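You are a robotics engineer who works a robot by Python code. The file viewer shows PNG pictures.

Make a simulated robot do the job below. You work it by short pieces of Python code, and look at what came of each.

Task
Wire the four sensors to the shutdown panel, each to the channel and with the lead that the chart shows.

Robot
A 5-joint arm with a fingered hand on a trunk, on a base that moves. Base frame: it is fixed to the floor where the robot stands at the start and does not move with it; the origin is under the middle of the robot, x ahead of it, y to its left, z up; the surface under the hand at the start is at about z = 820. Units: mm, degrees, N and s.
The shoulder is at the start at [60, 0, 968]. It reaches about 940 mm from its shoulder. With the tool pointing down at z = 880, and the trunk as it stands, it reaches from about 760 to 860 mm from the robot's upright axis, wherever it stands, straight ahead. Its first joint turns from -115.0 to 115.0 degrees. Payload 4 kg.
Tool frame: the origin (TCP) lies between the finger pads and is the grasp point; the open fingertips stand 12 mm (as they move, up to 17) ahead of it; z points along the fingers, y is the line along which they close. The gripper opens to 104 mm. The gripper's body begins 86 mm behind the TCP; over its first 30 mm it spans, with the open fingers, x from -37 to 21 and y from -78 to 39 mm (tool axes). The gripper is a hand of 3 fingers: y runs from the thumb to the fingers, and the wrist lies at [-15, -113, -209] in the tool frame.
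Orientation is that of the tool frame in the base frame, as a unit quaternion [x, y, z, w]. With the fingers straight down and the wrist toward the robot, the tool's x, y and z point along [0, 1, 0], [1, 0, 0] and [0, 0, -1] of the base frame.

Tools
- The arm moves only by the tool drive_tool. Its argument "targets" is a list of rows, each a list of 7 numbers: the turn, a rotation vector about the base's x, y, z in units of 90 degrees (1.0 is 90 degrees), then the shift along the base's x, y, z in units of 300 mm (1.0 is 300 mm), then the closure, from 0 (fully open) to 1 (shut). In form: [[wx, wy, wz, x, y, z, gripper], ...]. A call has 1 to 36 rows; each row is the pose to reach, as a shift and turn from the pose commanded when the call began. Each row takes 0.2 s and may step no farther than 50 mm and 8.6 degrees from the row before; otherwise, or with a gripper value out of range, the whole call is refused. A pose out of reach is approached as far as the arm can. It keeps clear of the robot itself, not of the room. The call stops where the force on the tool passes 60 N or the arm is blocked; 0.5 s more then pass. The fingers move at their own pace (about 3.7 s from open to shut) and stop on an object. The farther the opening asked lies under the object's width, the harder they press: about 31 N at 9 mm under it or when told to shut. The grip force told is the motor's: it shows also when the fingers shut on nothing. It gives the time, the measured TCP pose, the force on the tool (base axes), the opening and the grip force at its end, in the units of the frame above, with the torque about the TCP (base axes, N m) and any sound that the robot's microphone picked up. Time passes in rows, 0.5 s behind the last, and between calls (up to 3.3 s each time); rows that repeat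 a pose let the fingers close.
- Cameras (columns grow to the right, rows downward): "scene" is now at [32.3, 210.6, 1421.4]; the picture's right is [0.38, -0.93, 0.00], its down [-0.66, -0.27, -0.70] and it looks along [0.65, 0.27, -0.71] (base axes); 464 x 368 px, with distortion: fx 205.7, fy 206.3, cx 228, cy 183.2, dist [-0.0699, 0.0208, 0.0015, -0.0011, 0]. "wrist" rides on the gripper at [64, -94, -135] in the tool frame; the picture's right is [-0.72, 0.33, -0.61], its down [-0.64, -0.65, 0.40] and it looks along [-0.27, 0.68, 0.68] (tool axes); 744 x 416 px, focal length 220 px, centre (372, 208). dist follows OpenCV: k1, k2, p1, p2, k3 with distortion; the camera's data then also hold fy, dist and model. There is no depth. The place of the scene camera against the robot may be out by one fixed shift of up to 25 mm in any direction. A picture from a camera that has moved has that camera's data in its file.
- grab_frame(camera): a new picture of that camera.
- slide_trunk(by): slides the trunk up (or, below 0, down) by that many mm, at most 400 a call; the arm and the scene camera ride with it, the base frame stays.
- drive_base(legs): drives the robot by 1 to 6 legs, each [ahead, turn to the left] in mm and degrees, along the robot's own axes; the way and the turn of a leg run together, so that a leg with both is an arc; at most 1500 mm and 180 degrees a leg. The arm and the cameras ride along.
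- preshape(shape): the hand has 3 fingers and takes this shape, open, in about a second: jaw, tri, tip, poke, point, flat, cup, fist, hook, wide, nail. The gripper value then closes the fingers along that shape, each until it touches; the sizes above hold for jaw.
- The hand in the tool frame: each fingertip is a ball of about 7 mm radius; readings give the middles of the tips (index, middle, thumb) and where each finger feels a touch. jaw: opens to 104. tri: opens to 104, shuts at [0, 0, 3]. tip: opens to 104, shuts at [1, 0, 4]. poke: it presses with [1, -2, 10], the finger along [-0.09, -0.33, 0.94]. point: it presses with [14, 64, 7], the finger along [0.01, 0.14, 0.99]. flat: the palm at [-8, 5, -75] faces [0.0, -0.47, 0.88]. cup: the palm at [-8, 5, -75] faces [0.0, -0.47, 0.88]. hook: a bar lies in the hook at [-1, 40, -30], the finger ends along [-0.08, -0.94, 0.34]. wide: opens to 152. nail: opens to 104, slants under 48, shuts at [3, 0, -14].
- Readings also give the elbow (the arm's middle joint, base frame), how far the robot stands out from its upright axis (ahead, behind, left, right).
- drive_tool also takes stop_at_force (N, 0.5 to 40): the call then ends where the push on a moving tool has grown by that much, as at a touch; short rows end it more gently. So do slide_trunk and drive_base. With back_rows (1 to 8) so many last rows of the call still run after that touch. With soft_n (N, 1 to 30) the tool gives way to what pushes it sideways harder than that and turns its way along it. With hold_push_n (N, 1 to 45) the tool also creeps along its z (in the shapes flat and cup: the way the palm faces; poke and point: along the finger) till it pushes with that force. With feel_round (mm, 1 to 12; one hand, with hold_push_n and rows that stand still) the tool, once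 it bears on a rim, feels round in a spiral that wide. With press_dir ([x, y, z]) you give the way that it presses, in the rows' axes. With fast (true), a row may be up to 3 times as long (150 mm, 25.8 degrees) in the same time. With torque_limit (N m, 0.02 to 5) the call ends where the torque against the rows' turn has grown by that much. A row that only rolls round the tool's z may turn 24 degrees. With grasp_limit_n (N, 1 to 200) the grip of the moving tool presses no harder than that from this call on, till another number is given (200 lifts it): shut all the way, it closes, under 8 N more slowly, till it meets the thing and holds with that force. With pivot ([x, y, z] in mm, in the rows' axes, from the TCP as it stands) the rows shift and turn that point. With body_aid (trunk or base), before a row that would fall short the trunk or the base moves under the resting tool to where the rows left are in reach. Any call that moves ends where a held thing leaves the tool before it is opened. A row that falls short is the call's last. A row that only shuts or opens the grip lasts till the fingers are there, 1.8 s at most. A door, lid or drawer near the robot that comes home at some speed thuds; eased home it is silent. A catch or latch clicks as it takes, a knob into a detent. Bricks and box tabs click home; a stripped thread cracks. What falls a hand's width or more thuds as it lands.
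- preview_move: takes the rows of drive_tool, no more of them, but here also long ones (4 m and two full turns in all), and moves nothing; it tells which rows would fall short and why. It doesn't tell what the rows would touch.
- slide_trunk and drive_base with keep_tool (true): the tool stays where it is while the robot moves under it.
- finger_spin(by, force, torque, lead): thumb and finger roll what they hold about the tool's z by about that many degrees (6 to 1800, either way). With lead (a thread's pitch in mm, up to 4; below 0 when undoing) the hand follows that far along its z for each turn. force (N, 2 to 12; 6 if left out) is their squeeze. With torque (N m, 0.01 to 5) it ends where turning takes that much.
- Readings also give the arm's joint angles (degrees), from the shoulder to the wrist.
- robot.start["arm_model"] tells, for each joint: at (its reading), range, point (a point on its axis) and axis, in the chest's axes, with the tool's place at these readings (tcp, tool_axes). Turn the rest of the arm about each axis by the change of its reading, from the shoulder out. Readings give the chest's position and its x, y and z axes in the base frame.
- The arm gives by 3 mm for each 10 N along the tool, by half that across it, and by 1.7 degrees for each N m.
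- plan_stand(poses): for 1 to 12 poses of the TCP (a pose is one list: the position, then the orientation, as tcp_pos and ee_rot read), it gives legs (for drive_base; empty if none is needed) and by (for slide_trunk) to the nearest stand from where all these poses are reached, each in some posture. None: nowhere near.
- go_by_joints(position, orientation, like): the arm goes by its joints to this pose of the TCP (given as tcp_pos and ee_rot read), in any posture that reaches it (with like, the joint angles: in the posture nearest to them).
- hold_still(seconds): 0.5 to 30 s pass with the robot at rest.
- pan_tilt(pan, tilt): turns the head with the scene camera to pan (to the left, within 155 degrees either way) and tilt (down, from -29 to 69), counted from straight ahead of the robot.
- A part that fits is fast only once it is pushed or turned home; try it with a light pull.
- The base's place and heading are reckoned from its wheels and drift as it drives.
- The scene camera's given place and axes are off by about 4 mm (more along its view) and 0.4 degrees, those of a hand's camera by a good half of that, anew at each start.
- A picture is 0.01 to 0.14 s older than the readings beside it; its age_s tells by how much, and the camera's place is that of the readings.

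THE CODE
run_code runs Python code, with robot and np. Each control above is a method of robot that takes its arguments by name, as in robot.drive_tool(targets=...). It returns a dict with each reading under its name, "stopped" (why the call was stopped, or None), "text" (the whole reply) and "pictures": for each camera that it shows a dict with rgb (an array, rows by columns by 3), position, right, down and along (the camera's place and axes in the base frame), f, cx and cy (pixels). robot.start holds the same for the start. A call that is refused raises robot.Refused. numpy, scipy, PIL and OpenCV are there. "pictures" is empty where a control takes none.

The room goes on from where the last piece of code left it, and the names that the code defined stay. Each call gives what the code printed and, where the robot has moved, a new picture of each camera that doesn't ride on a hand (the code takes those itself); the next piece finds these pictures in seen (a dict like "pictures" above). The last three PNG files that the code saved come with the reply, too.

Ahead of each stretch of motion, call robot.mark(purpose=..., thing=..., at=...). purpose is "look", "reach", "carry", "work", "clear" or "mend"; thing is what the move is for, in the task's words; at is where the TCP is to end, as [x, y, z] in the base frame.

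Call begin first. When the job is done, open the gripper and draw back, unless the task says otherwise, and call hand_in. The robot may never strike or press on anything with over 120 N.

Request:
begin()

```text
The code runs in /workdir/runs/start0.
time: 0.0
tcp_pos: [683.2, 21.9, 1203.5]
ee_rot: [0.706, 0.708, 0.001, -0.002]
ft_force: [0.4, 0.4, 0.1]
wrist_torque: [-0.01, 0.03, -0.01]
grip_width: 103.5
grip_force: 0.0
shape: jaw
fingertips: [[5.0, 58.3, 3.2], [-11.1, 59.3, 4.4], [0.0, -58.9, 2.4]]
joint angles: [-0.5, 27.9, 0.0, 41.2, 0.0, 73.9, 0.4]
elbow: [254.1, 0.6, 1250.1]
trunk travel left (down, up): [-481.0, 509.0]
robot x, y, heading: [-2.2, 1.3, 0.1]
stands out: [759.0, 286.0, 326.0, 326.0]
chest position: [-0.3, -0.4, 968.0]
chest axes: [[1.0, 0.0, 0.0], [0.0, 1.0, -0.0001], [0.0, 0.0001, 1.0]]
head pan, tilt: [22.2, 45.3]
at 0 s; pictures: scene
```

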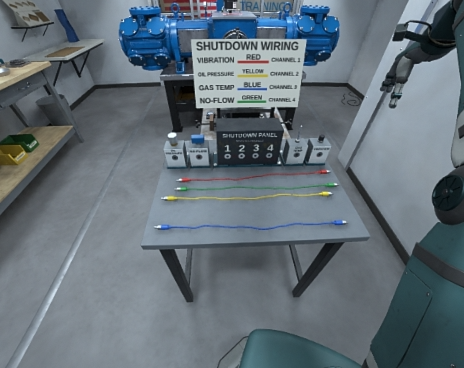

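```python
import cv2, json
from PIL import Image
s=robot.start
for k,v in s.items():
    if k!='pictures': print(k, v)
for c,p in s['pictures'].items():
    print(c,{k:v for k,v in p.items() if k!='rgb'})
def save(p,name,box=None,sc=3):
    im=p['rgb'] if isinstance(p,dict) else p
    if box: im=im[box[1]:box[3],box[0]:box[2]]
    im=cv2.resize(np.ascontiguousarray(im),None,fx=sc,fy=sc,interpolation=cv2.INTER_CUBIC)
    Image.fromarray(im).save(name)
p0=s['pictures']['scene']
save(p0,'a.png',(130,20,380,260),5)
w=robot.grab_frame(camera='wrist')
print(w['text'])
w0=w['pictures']['wrist']
print({k:v for k,v in w0.items() if k!='rgb'})
save(w0,'b.png',None,2)
```

```text
stopped None
text time: 0.0
tcp_pos: [683.2, 21.9, 1203.5]
ee_rot: [0.706, 0.708, 0.001, -0.002]
ft_force: [0.4, 0.4, 0.1]
wrist_torque: [-0.01, 0.03, -0.01]
grip_width: 103.5
grip_force: 0.0
shape: jaw
fingertips: [[5.0, 58.3, 3.2], [-11.1, 59.3, 4.4], [0.0, -58.9, 2.4]]
joint angles: [-0.5, 27.9, 0.0, 41.2, 0.0, 73.9, 0.4]
elbow: [254.1, 0.6, 1250.1]
trunk travel left (down, up): [-481.0, 509.0]
robot x, y, heading: [-2.2, 1.3, 0.1]
stands out: [759.0, 286.0, 326.0, 326.0]
chest position: [-0.3, -0.4, 968.0]
chest axes: [[1.0, 0.0, 0.0], [0.0, 1.0, -0.0001], [0.0, 0.0001, 1.0]]
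head pan, tilt: [22.2, 45.3]
time 0.0
tcp_pos [683.2, 21.9, 1203.5]
ee_rot [0.706, 0.708, 0.001, -0.002]
ft_force [0.4, 0.4, 0.1]
wrist_torque [-0.01, 0.03, -0.01]
grip_width 103.5
grip_force 0.0
shape jaw
fingertips [[5.0, 58.3, 3.2], [-11.1, 59.3, 4.4], [0.0, -58.9, 2.4]]
joint angles [-0.5, 27.9, 0.0, 41.2, 0.0, 73.9, 0.4]
elbow [254.1, 0.6, 1250.1]
trunk travel left (down, up) [-481.0, 509.0]
robot x, y, heading [-2.2, 1.3, 0.1]
stands out [759.0, 286.0, 326.0, 326.0]
chest position [-0.3, -0.4, 968.0]
chest axes [[1.0, 0.0, 0.0], [0.0, 1.0, -0.0001], [0.0, 0.0001, 1.0]]
head pan, tilt [22.2, 45.3]
arm_model {'at': [-0.52, 27.91, 0.0, 41.16, 0.0, 73.92, 0.42], 'range': [[-112.0, 112.0], [-18.0, 155.0], [0.0, 0.0], [2.0, 147.0], [0.0, 0.0], [-115.0, 115.0], [-172.0, 172.0]], 'point': [[60.0, -0.1, -99.9], [60.0, -0.1, 0.1], [107.6, 0.3, 90.0], [251.8, 1.6, 282.5], [344.5, 2.5, 357.9], [569.7, 4.5, 444.0], [611.8, 4.9, 388.1]], 'axis': [[0.0, 0.0001, -1.0], [-0.0091, 1.0, 0.0001], [0.0, 0.0, 0.0], [-0.0091, 1.0, 0.0001], [0.0, 0.0, 0.0], [-0.0091, 1.0, 0.0001], [0.6018, 0.0055, -0.7986]], 'slides': [False, False, False, False, False, False, False], 'tcp': [683.1, 20.9, 234.9], 'tool_axes': [[-0.0031, 1.0, 0.0045], [1.0, 0.0031, 0.0], [0.0, 0.0045, -1.0]]}
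scene {'position': array([  32.3,  210.6, 1421.4]), 'right': array([ 3.775e-01, -9.260e-01,  1.000e-04]), 'down': array([-0.6577, -0.2682, -0.7039]), 'along': array([ 0.6519,  0.2657, -0.7103]), 'f': 205.7, 'cx': 228.0, 'cy': 183.2, 'fy': 206.3, 'dist': array([-0.0699,  0.0208,  0.0015, -0.0011,  0.    ]), 'model': 'radial', 'age_s': 0.027}
wrist {'position': array([ 588.8,   84. , 1337.8]), 'right': array([ 0.3293, -0.7215,  0.6092]), 'down': array([-0.651 , -0.6407, -0.407 ]), 'along': array([ 0.684 , -0.2625, -0.6807]), 'f': 219.9, 'cx': 372.0, 'cy': 208.0, 'age_s': 0.038}
taken
{'position': array([ 588.8,   84. , 1337.8]), 'right': array([ 0.3293, -0.7215,  0.6092]), 'down': array([-0.651 , -0.6407, -0.407 ]), 'along': array([ 0.684 , -0.2625, -0.6807]), 'f': 219.9, 'cx': 372.0, 'cy': 208.0, 'age_s': 0.038}
at 0 s; pictures: a.png, b.png
```

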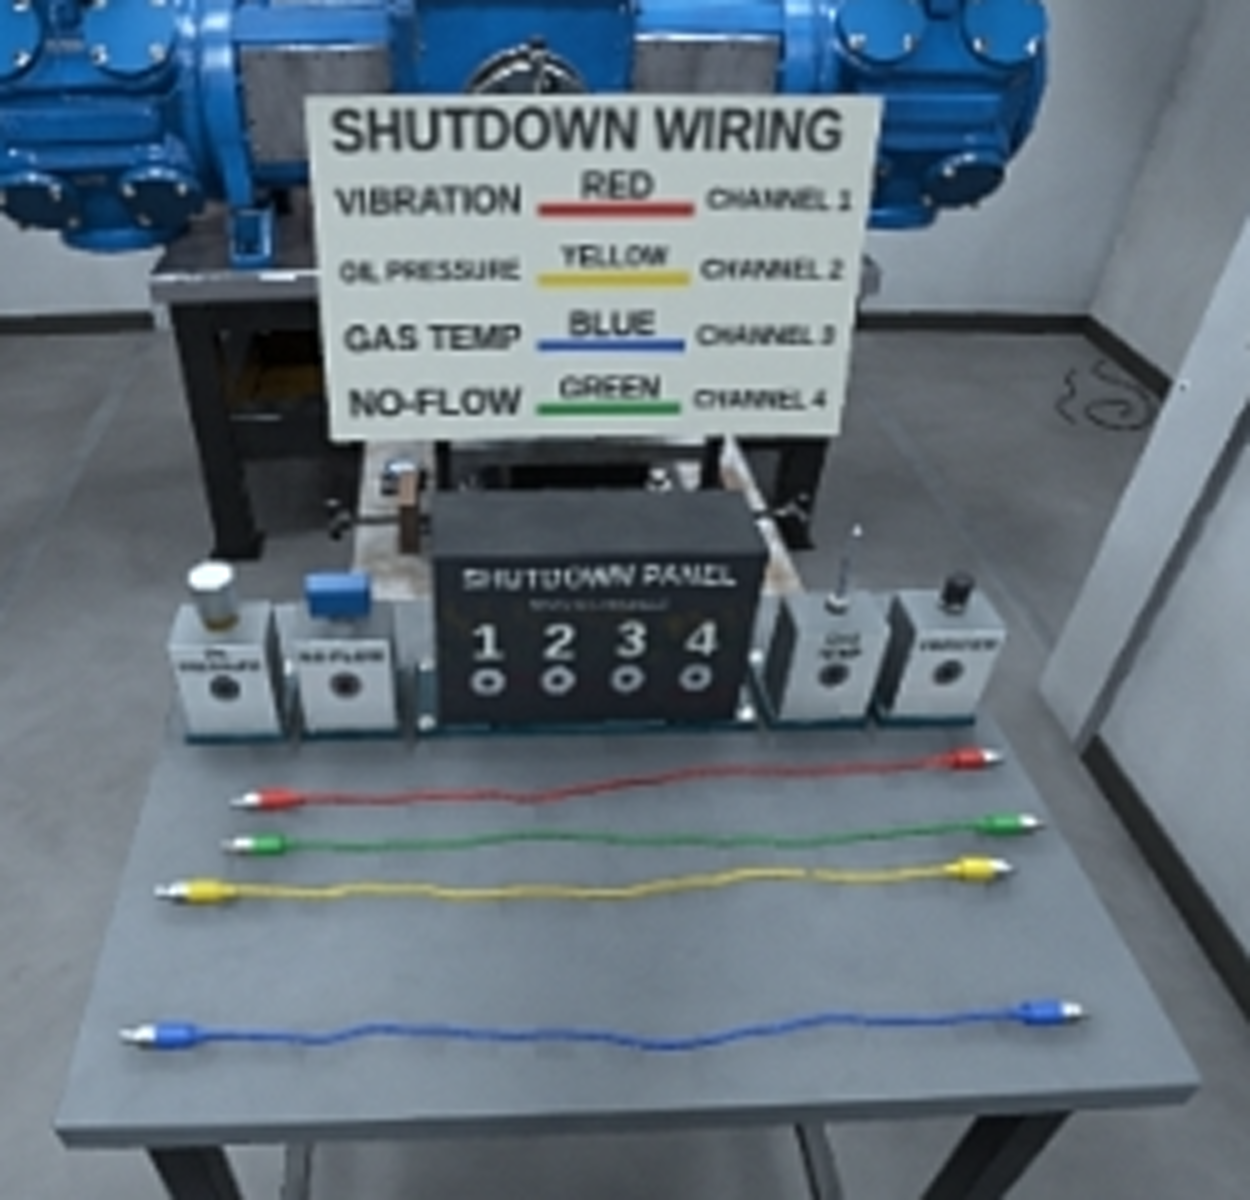

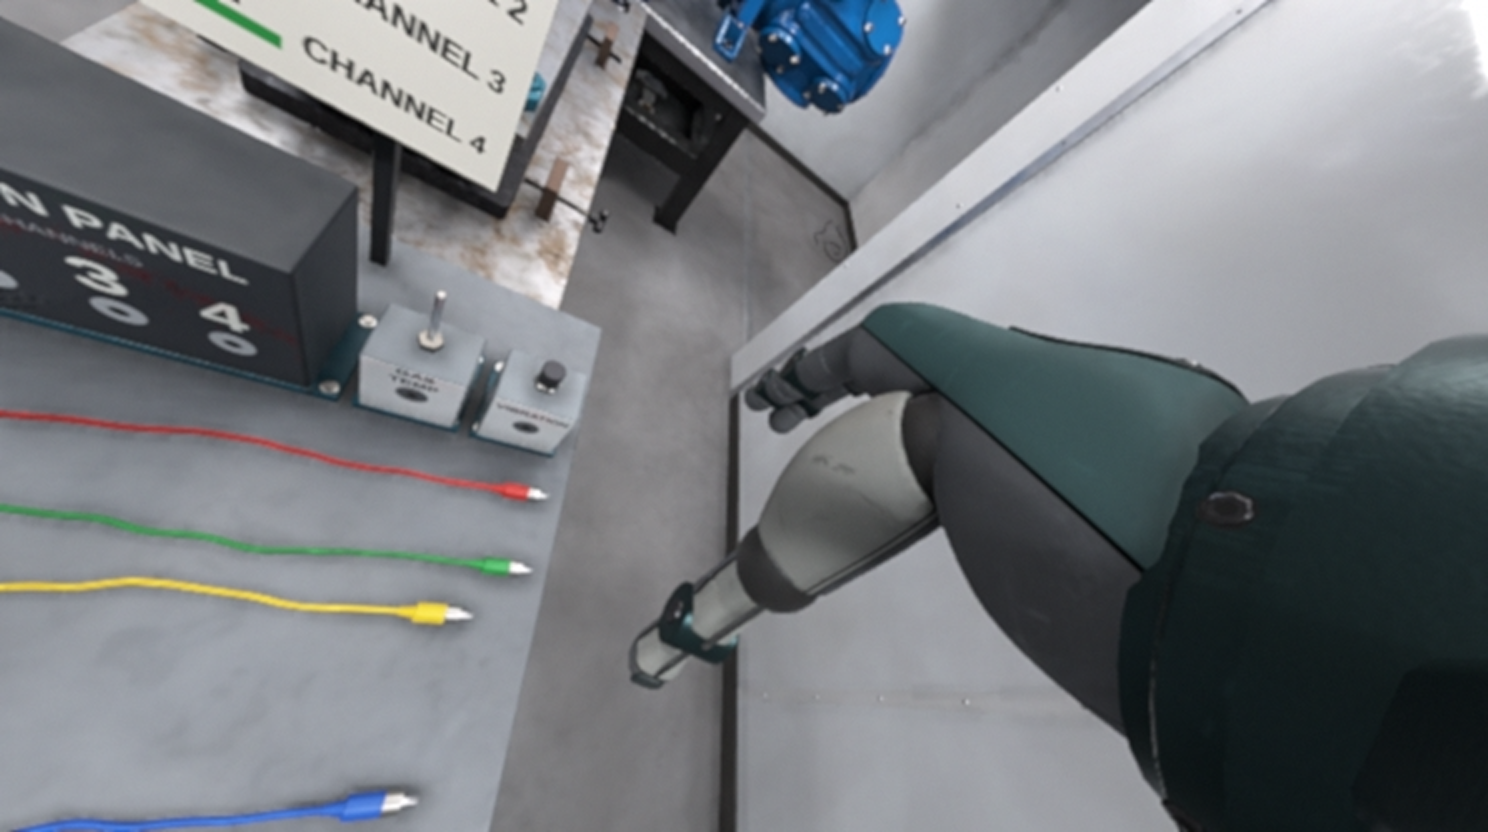

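```python
from scipy.spatial.transform import Rotation as R
np.set_printoptions(precision=1,suppress=True,linewidth=150)
def ray(p,u,v):
    fx=p['f'];fy=p.get('fy',fx)
    if 'dist' in p:
        K=np.array([[fx,0,p['cx']],[0,fy,p['cy']],[0,0,1]])
        x,y=cv2.undistortPoints(np.array([[[u,v]]],float),K,np.array(p['dist']))[0,0]
    else: x,y=(u-p['cx'])/fx,(v-p['cy'])/fy
    d=np.array(p['along'])+x*np.array(p['right'])+y*np.array(p['down'])
    return np.array(p['position'],float),d/np.linalg.norm(d)
def onz(p,u,v,z):
    o,d=ray(p,u,v); return o+d*(z-o[2])/d[2]
def proj(p,X):
    X=np.atleast_2d(X)-np.array(p['position'])
    c=np.stack([X@p['right'],X@p['down'],X@p['along']],1)
    fx=p['f'];fy=p.get('fy',fx)
    K=np.array([[fx,0,p['cx']],[0,fy,p['cy']],[0,0,1]])
    return cv2.projectPoints(c,np.zeros(3),np.zeros(3),K,np.array(p.get('dist',np.zeros(5)),float))[0][:,0]
def tri(*rs):
    A=np.zeros((3,3));b=np.zeros(3)
    for o,d in rs:
        M=np.eye(3)-np.outer(d,d);A+=M;b+=M@o
    X=np.linalg.solve(A,b)
    return X,[round(float(np.linalg.norm(np.cross(X-o,d))),1) for o,d in rs]
def S(x,y): return (130+(x+.5)/5-.5,20+(y+.5)/5-.5)
def W(x,y): return ((x+.5)/2-.5,(y+.5)/2-.5)
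pairs={'red':((970,758),(515,492)),'green':((1003,824),(497,567)),'yellow':((978,868),(428,613)),'blue':((1045,1013),(364,805)),
'ch4':((695,678),(232,343)),'ch3':((626,679),(118,310)),'gas':((833,674),(412,394)),'vib':((947,672),(526,427)),'panelTRfront':((768,552),(292,272)),'panelTRback':((742,490),(357,188)),'probe':((857,530),(440,296))}
for k,(a,b) in pairs.items():
    print(k,tri(ray(p0,*S(*a)),ray(w0,*W(*b))),onz(p0,*S(*a),828))
for k,a in {'FL':(55,1128),'FR':(1200,1082),'redL':(275,799),'greenL':(268,845),'yelL':(205,891),'blueL':(173,1035),'b_oil':(190,741),'b_oil2':(287,740),'b_vib':(975,723),'bp1':(440,722),'bp2':(738,716)}.items(): print(k,onz(p0,*S(*a),820),onz(p0,*S(*a),828))
save(w0,'a.png',(0,90,320,416),4)
save(p0,'b.png',(155,110,345,180),8)
```

```text
red (array([768. ,  82.3, 856.8]), [3.6, 3.6]) [804.1  72.1 828. ]
green (array([703.8,  49.7, 850.5]), [2.6, 2.6]) [729.7  40.8 828. ]
yellow (array([645.9,  68.3, 852.1]), [4.9, 4.9]) [670.7  57.3 828. ]
blue (array([532.2,  14.6, 844.8]), [5.3, 5.3]) [546.3   3.4 828. ]
ch4 (array([724.1, 310.8, 900.8]), [0.3, 0.3]) [821.2 325.2 828. ]
ch3 (array([701.8, 363.2, 899.6]), [0.9, 0.9]) [794.6 385.1 828. ]
gas (array([769.6, 205.5, 904.8]), [0.6, 0.6]) [878.7 204.1 828. ]
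vib (array([807. , 117.4, 907.5]), [1.6, 1.6]) [925.7 101.3 828. ]
panelTRfront (array([ 742.5,  274.3, 1016.6]), [1.3, 1.3]) [1075.7  305.6  828. ]
panelTRback (array([ 822.7,  311. , 1019.6]), [3.1, 3.1]) [1206.7  362.8  828. ]
probe (array([ 790.5,  215.8, 1023.7]), [1.0, 1.0]) [1165.6  219.7  828. ]
FL [219.8 589.9 820. ] [217.3 584.9 828. ]
FR [ 534. -102.  820.] [527.3 -97.8 828. ]
redL [536.2 613.  820. ] [529.5 607.6 828. ]
greenL [488.1 590.9 820. ] [482.  585.9 828. ]
yelL [427.3 611.  820. ] [422.1 605.7 828. ]
blueL [308.4 559.3 820. ] [304.7 554.6 828. ]
b_oil [572.  722.3 820. ] [564.8 715.5 828. ]
b_oil2 [605.8 641.9 820. ] [598.1 636.2 828. ]
b_vib [867.2  69.  820. ] [856.1  70.9 828. ]
bp1 [679.7 525.5 820. ] [671.1 521.3 828. ]
bp2 [791.5 276.  820. ] [781.4 275.1 828. ]
at 0 s; pictures: a.png, b.png
```

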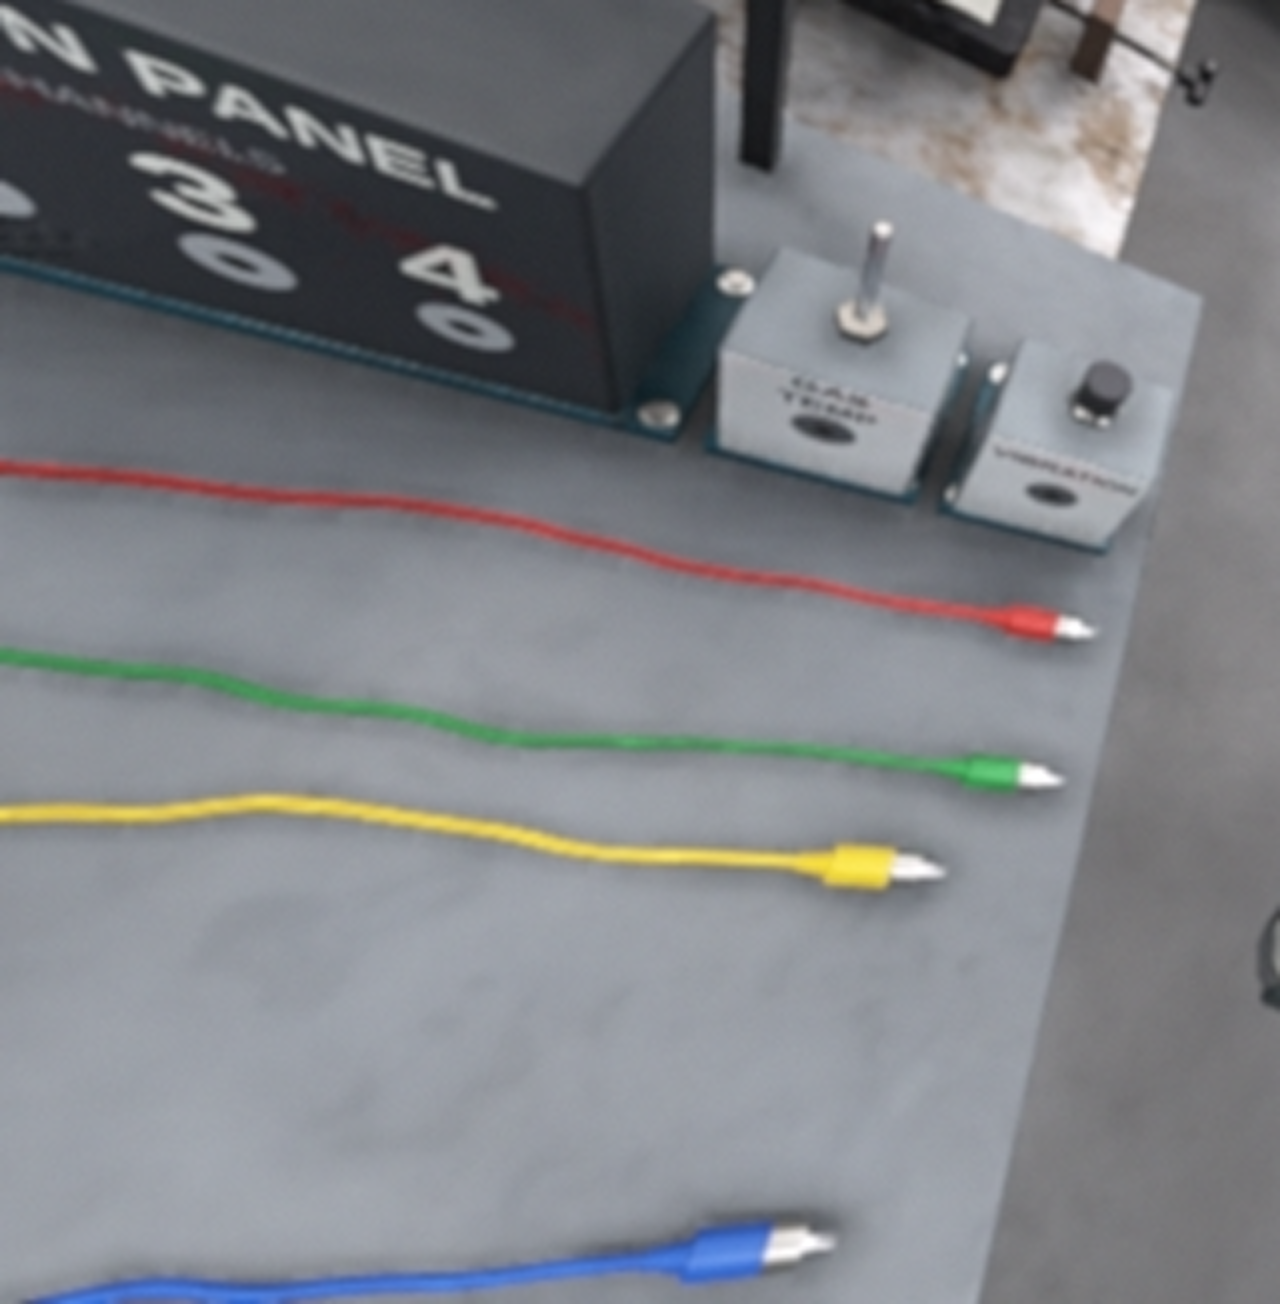

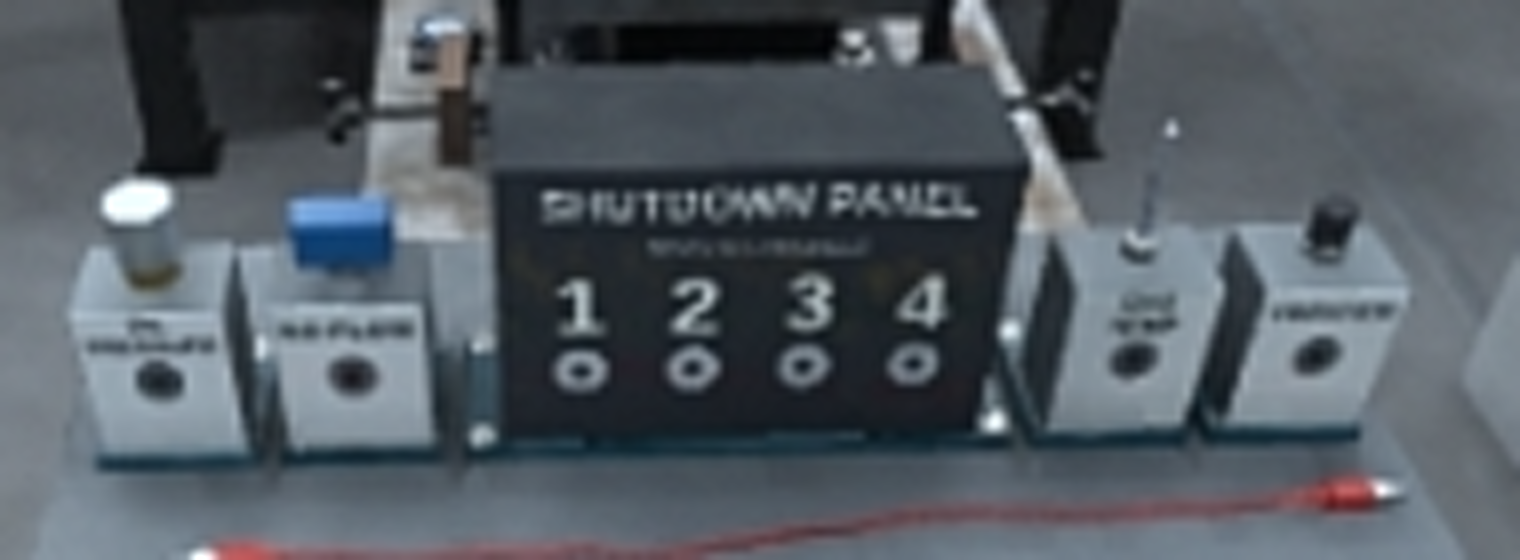

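```python
from scipy.optimize import least_squares
names=list(pairs)
def res(x,full=False):
    sh=x[:3];rv=x[3:6];out=[];P={}
    for k in names:
        a,b=pairs[k];o,d=ray(p0,*S(*a));d=R.from_rotvec(np.radians(rv)).apply(d);o=o+sh
        o2,d2=ray(w0,*W(*b));X,_=tri((o,d),(o2,d2));P[k]=X
        n=np.cross(d,d2);n/=np.linalg.norm(n);out.append((o-o2)@n/2)
    for k in ['red','green','yellow','blue']: out.append((P[k][2]-x[6])/2)
    zs=np.array([P[k][2] for k in ['ch4','ch3','gas','vib']]);out+=list((zs-zs.mean())/3)
    out+=list(rv/0.4)+list(sh/15)+[(x[6]-828)/8]
    return P if full else np.array(out)
f=least_squares(res,[0,0,0,0,0,0,828]);print(f.x,f.fun)
for k,v in res(f.x,True).items(): print(k,v)
AM=s['arm_model']
JI=[0,1,3,5,6]
PT=np.array(AM['point'])[JI];AX=np.array(AM['axis'])[JI];AX/=np.linalg.norm(AX,axis=1)[:,None];AT=np.array(AM['at'])[JI]
RNG=np.array(AM['range'])[JI]
T0=np.array(AM['tcp']);R0=R.from_matrix(np.array(AM['tool_axes']).T).as_matrix()
CH=np.array(s['chest position']);CR=np.array(s['chest axes']).T
def fk(q,all=False):
    M=np.eye(3);t=np.zeros(3);pts=[]
    for p,a,d in zip(PT,AX,np.radians(np.array(q)-AT)):
        pts.append(CH+CR@(M@p+t))
        Q=R.from_rotvec(a*d).as_matrix()
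        t=t+M@(p-Q@p);M=M@Q
    out=(CH+CR@(M@T0+t),CR@M@R0)
    return out+(pts,) if all else out
print(fk(AT), R0.T@AX[4]*100, R0.T@(PT[3]-T0))
save(w0,'a.png',(300,130,520,360),5)
save(w0,'b.png',(150,230,290,416),7)
```

```text
[  0.5   8.1 -13.    0.1   0.2  -0.  828.8] [-0.6  1.4 -1.  -0.2 -0.4 -0.3  0.1  0.5 -0.2  0.5  0.2  0.6 -1.   0.9 -0.5 -0.   0.2 -0.  -0.2  0.2  0.6 -0.1  0.   0.5 -0.9  0.1]
red [778.9  85.4 830.1]
green [710.4  52.1 826.7]
yellow [649.4  71.5 830.7]
blue [531.5  17.4 827.8]
ch4 [730.3 320.9 879.9]
ch3 [706.1 373.9 880.6]
gas [780.2 213.1 879.9]
vib [822.  121.7 879.4]
panelTRfront [751.3 284.6 996.3]
panelTRback [836.2 322.8 998.3]
probe [ 805.2  224.9 1000. ]
(array([ 682.8,   20.5, 1202.9]), array([[-0.,  1., -0.],
       [ 1.,  0.,  0.],
       [ 0.,  0., -1.]])) [ 0.  60.2 79.9] [ -15.1 -113.4 -209.2]
at 0 s; pictures: a.png, b.png
```

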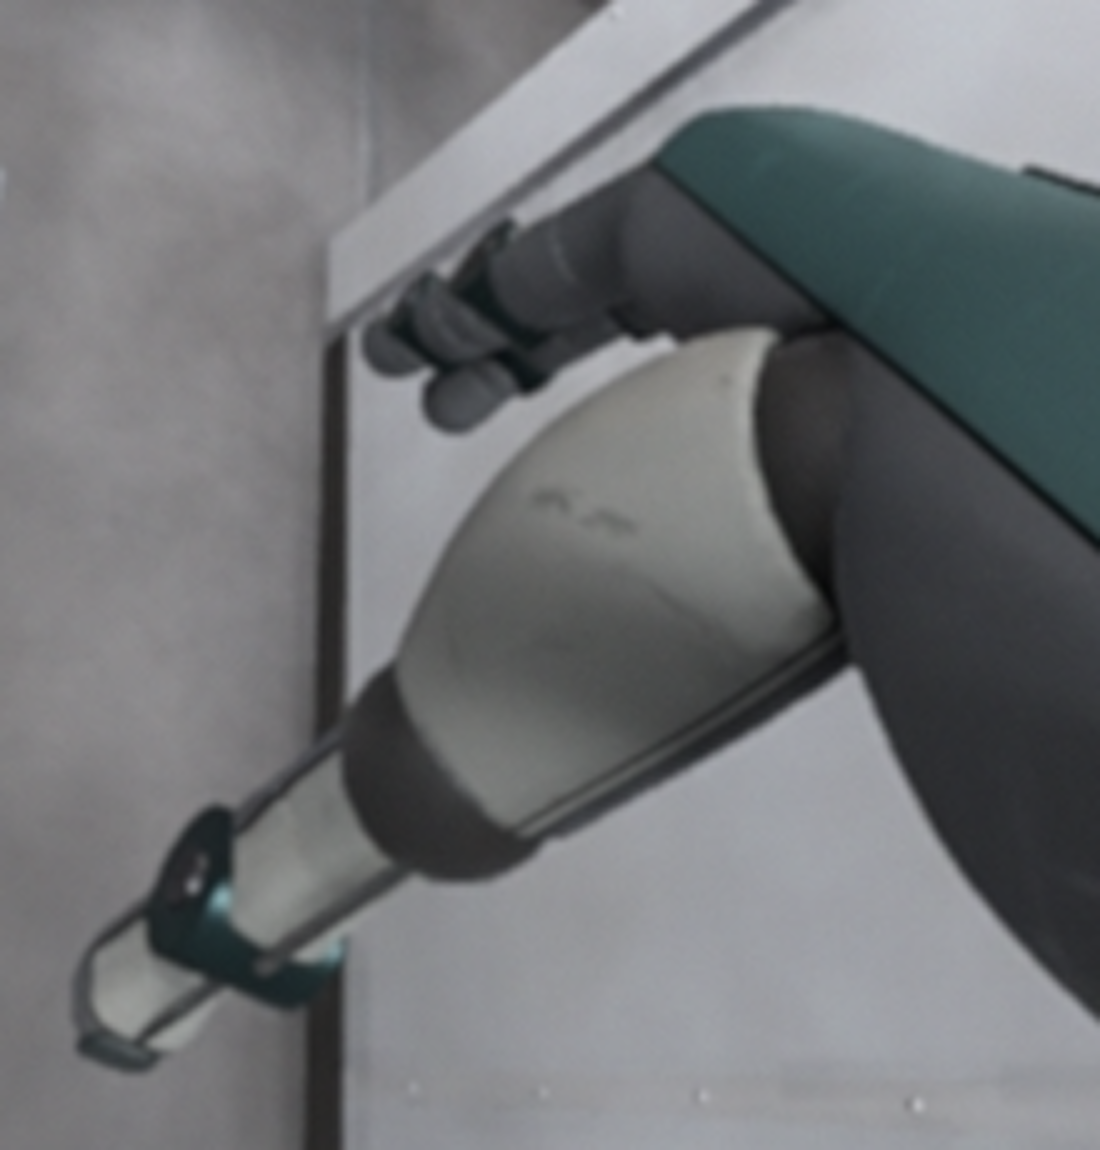

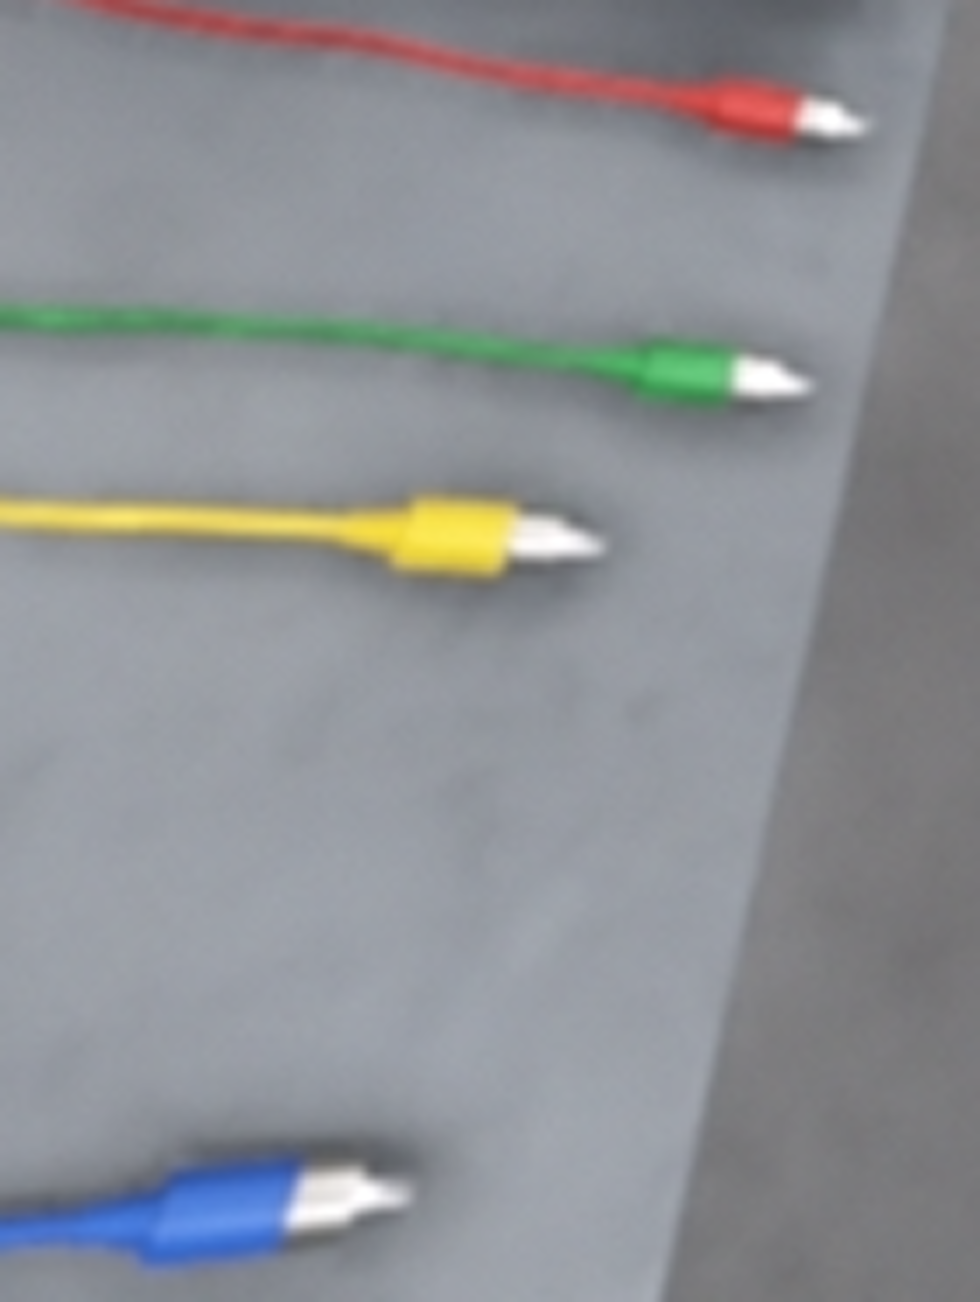

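```python
SH=f.x[:3].copy();SRV=f.x[3:6].copy()
def fixs(p):
    q=dict(p);Q=R.from_rotvec(np.radians(SRV))
    q['position']=np.array(p['position'])+SH
    for k in ['right','down','along']: q[k]=Q.apply(p[k])
    return q
ps=fixs(p0)
so={'oil':(226,687),'nof':(346,684),'1':(488,682),'2':(558,680),'3':(626,679),'4':(695,678),'gas':(833,674),'vib':(947,672)}
SO={k:onz(ps,*S(*v),880) for k,v in so.items()}
A=np.array(list(SO.values()));d=np.linalg.svd(A-A.mean(0))[2][0];d*=np.sign(d[1])
TH=np.degrees(np.arctan2(-d[0],d[1]));print(TH)
def frame(th):
    global U,V,Z,TM
    U=np.array([np.cos(np.radians(th)),np.sin(np.radians(th)),0]);Z=np.array([0,0,1.]);V=np.cross(Z,U);TM=np.stack([U,V,Z])
frame(TH)
for k,v in SO.items(): print(k,v,TM@v)
pl={'redR':((970,758),(1001,757)),'greenR':((1003,824),(1041,824)),'yelR':((978,868),(1013,867)),'blueR':((1045,1013),(1087,1012)),'redL':((275,799),(231,802)),'greenL':((268,845),(223,846)),'yelL':((205,891),(156,891)),'blueL':((173,1035),(121,1035))}
PL={}
for k,(a,b) in pl.items():
    PL[k]=onz(ps,*S(*a),828);print(k,PL[k],TM@PL[k],TM@(onz(ps,*S(*b),828)-PL[k]))
print('shoulder',TM@[60,0,968]); print([TM@onz(ps,*S(*a),820) for a in [(55,1128),(1200,1082)]])
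def B(x,y): return (150+(x+.5)/7-.5,230+(y+.5)/7-.5)
for n,L in {'red':[(670,99),(712,106),(797,116),(870,126)],'green':[(590,361),(640,368),(732,375),(813,385)],'yel':[(335,526),(400,533),(510,538),(607,545)],'blue':[(90,1228),(155,1218),(295,1202),(413,1193)]}.items():
    P=np.array([TM@onz(w0,*B(*a),828) for a in L]);print(n,P[:,:2].ravel(),np.linalg.norm(np.diff(P,axis=0),axis=1))
# chart
print('chart BR',TM@tri(ray(ps,*S(838,434)),ray(w0,*W(496,192)))[0])
print('ch3',TM@tri(ray(ps,*S(828,334)),ray(w0,*W(496,82)))[0])
```

```text
24.070314698847238
oil [572.8 678.4 880. ] [799.7 385.8 880. ]
nof [613.2 587.2 880. ] [799.4 286.1 880. ]
1 [659.5 478.8 880. ] [797.5 168.2 880. ]
2 [683.8 425.9 880. ] [798.1 109.9 880. ]
3 [706.5 373.7 880. ] [797.5  53.1 880. ]
4 [729.8 320.5 880. ] [797.1  -5.  880. ]
gas [780.2 213.2 880. ] [ 799.4 -123.5  880. ]
vib [821.4 122.2 880. ] [ 799.8 -223.4  880. ]
redR [781.4  84.4 828. ] [ 747.8 -241.6  828. ] [  0.5 -27.8   0. ]
greenR [709.2  53.8 828. ] [ 669.5 -240.1  828. ] [ -1.1 -31.5   0. ]
yelR [652.   69.9 828. ] [ 623.8 -202.1  828. ] [ -0.  -28.1   0. ]
blueR [531.3  17.3 828. ] [ 492.1 -200.9  828. ] [ -0.6 -29.9   0. ]
redL [516.  606.6 828. ] [718.5 343.4 828. ] [-2.1 35.4  0. ]
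greenL [469.7 585.5 828. ] [667.7 343.  828. ] [ 0.2 35.   0. ]
yelL [411.4 605.1 828. ] [622.4 384.7 828. ] [ 1.2 36.9  0. ]
blueL [296.9 555.5 828. ] [497.7 386.1 828. ] [ 0.9 34.8  0. ]
shoulder [ 54.8 -24.5 968. ]
[array([436.3, 451.7, 820. ]), array([ 439.3, -289.7,  820. ])]
red [ 745.9 -216.2  746.5 -227.8  749.2 -251.9  751.1 -273.9] [11.6 24.3 22.1]
green [ 669.2 -217.3  669.1 -229.9  670.4 -253.6  670.6 -276. ] [12.6 23.8 22.4]
yel [ 623.5 -174.7  623.  -188.4  623.8 -212.2  623.9 -234.8] [13.7 23.9 22.6]
blue [ 491.8 -178.8  492.3 -189.1  492.3 -212.9  491.6 -234.7] [10.3 23.8 21.8]
chart BR [ 927.4 -128.8 1032.3]
ch3 [ 944.7 -108.4 1108.4]
at 0 s; pictures: none, as the robot has not moved
```

```python
for k,a in {'legL':(189,302),'legR':(296,297),'wall':(347,170),'wall2':(405,262),'benchleg':(82,141)}.items(): print(k,TM@onz(ps,*a,0))
def sim(legs,st=(-1.5,2,-TH+0.1)):
    u,v,h=st
    for L,t in legs:
        for i in range(100):
            h+=t/200;u+=L/100*np.cos(np.radians(h));v+=L/100*np.sin(np.radians(h));h+=t/200
    return np.array([u,v,h,u+60*np.cos(np.radians(h)),v+60*np.sin(np.radians(h))])
for hf in [0,10,15,20]:
    r=least_squares(lambda x:sim([[10,x[0]],[x[1],x[2]]])[2:]-[hf,170,78],[70,130,-30]);print(hf,r.x,sim([[10,r.x[0]],r.x[1:]]))
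save(p0,'a.png',None,3)
```

```text
legL [481.5 420.1   0. ]
legR [ 483.9 -253.5    0. ]
wall [ 1656.1 -1113.2     0. ]
wall2 [  665.2 -1111.      0. ]
benchleg [2319.5 1955.7    0. ]
0 [ 94.1 134.4 -70.1] [110.  78.   0. 170.  78.]
10 [ 76.9 124.1 -42.9] [110.9  67.6  10.  170.   78. ]
15 [ 67.8 121.  -28.9] [112.   62.5  15.  170.   78. ]
20 [ 58.6 119.2 -14.7] [113.6  57.5  20.  170.   78. ]
at 0 s; pictures: a.png
```

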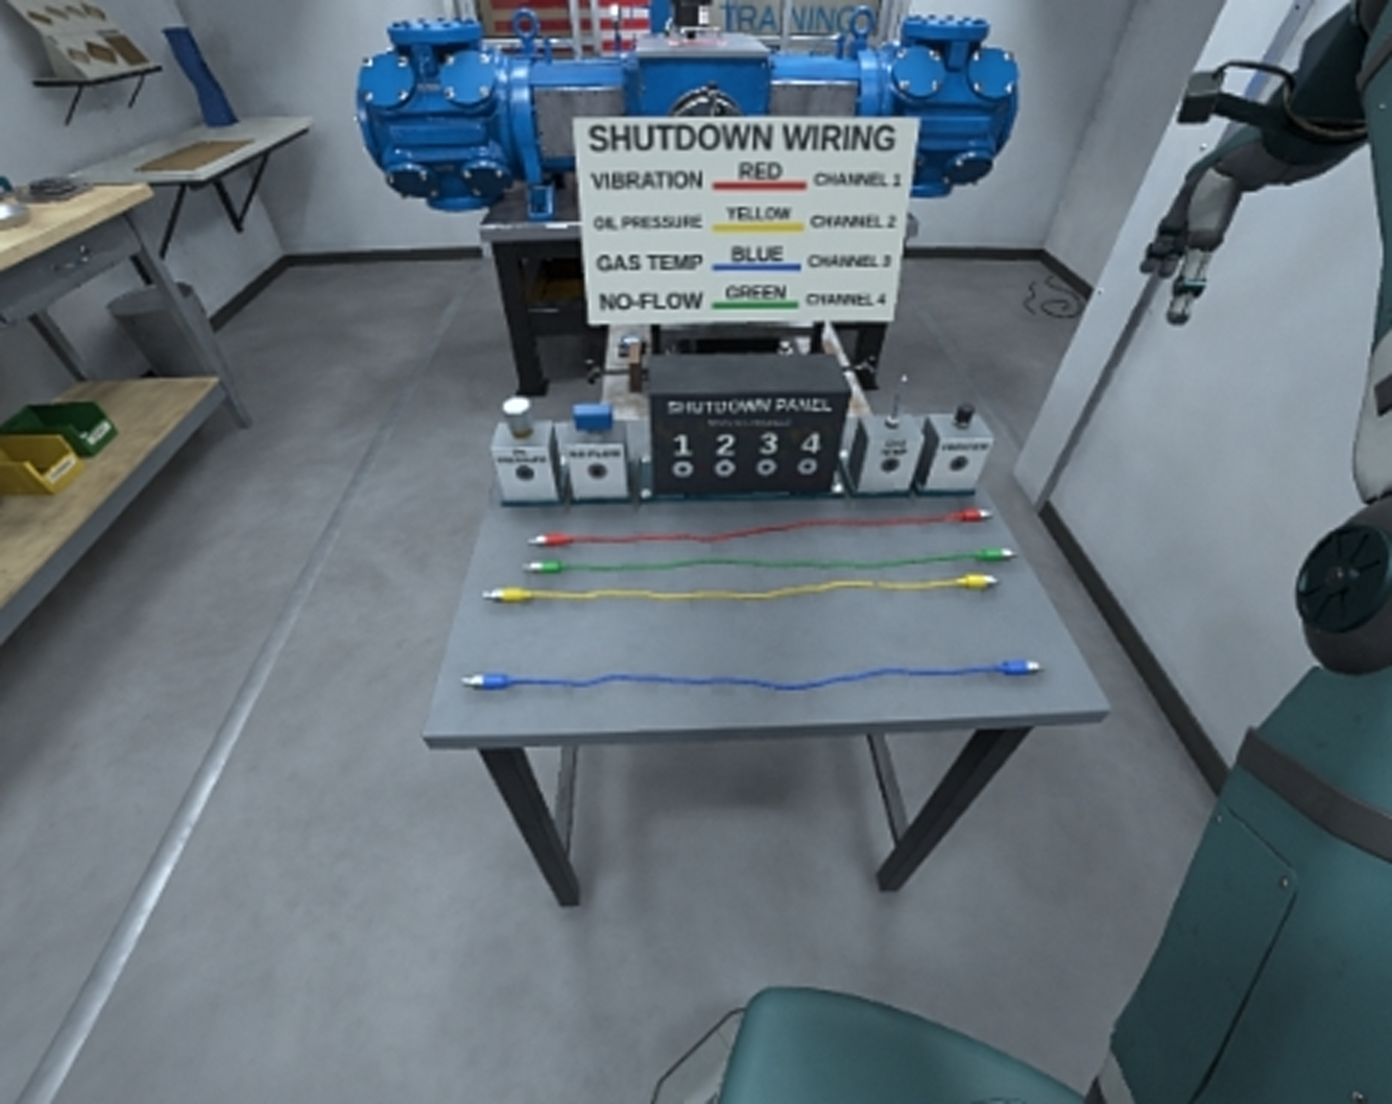

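```python
def wd(u,v,z): return TM.T@np.array([u,v,z],float)
robot.mark(purpose='reach',thing='red lead',at=list(wd(766,260,1203)))
r=robot.drive_base(legs=[[10,68],[121,-29]]);print(r['text'])
robot.mark(purpose='look',thing='leads, sensors and shutdown panel',at=r['tcp_pos'])
r=robot.pan_tilt(pan=-27,tilt=45);print(r['text'])
last=r
w1=robot.grab_frame(camera='wrist')['pictures']['wrist'];r1=r
p1=robot.grab_frame(camera='scene')['pictures']['scene']
save(w1,'a.png',None,2);save(p1,'b.png',None,3)
```

```text
time: 5.0
tcp_pos: [588.0, 555.7, 1202.5]
ee_rot: [0.423, 0.906, 0.001, -0.002]
ft_force: [0.3, -1.0, 0.2]
wrist_torque: [-0.01, -0.01, 0.01]
grip_width: 103.5
grip_force: 0.0
shape: jaw
fingertips: [[5.0, 58.3, 3.2], [-11.1, 59.3, 4.4], [0.0, -58.9, 2.4]]
joint angles: [-0.5, 28.0, 0.0, 40.9, 0.0, 74.1, 0.4]
elbow: [269.8, 265.9, 1248.6]
trunk travel left (down, up): [-481.0, 509.0]
robot x, y, heading: [74.0, 99.0, 39.9]
stands out: [760.0, 286.0, 326.0, 326.0]
chest position: [75.0, 101.0, 967.3]
chest axes: [[0.7692, 0.639, -0.0002], [-0.639, 0.7692, 0.0], [0.0002, 0.0002, 1.0]]
head pan, tilt: [22.2, 45.3]
time: 6.6
tcp_pos: [587.9, 555.3, 1202.8]
ee_rot: [0.423, 0.906, 0.001, -0.002]
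ft_force: [0.0, -0.8, 0.0]
wrist_torque: [0.0, -0.02, 0.02]
grip_width: 103.5
grip_force: 0.1
shape: jaw
fingertips: [[5.0, 58.3, 3.2], [-11.1, 59.3, 4.4], [0.0, -58.9, 2.4]]
joint angles: [-0.5, 28.0, 0.0, 40.9, 0.0, 74.1, 0.4]
elbow: [268.6, 262.8, 1250.8]
trunk travel left (down, up): [-481.0, 509.0]
robot x, y, heading: [73.9, 98.9, 39.9]
stands out: [759.0, 286.0, 326.0, 326.0]
chest position: [74.7, 100.8, 967.3]
chest axes: [[0.7693, 0.6389, 0.0], [-0.6389, 0.7693, -0.0001], [0.0, 0.0001, 1.0]]
head pan, tilt: [-27.0, 45.0]
at 7 s; pictures: scene, a.png, b.png
```

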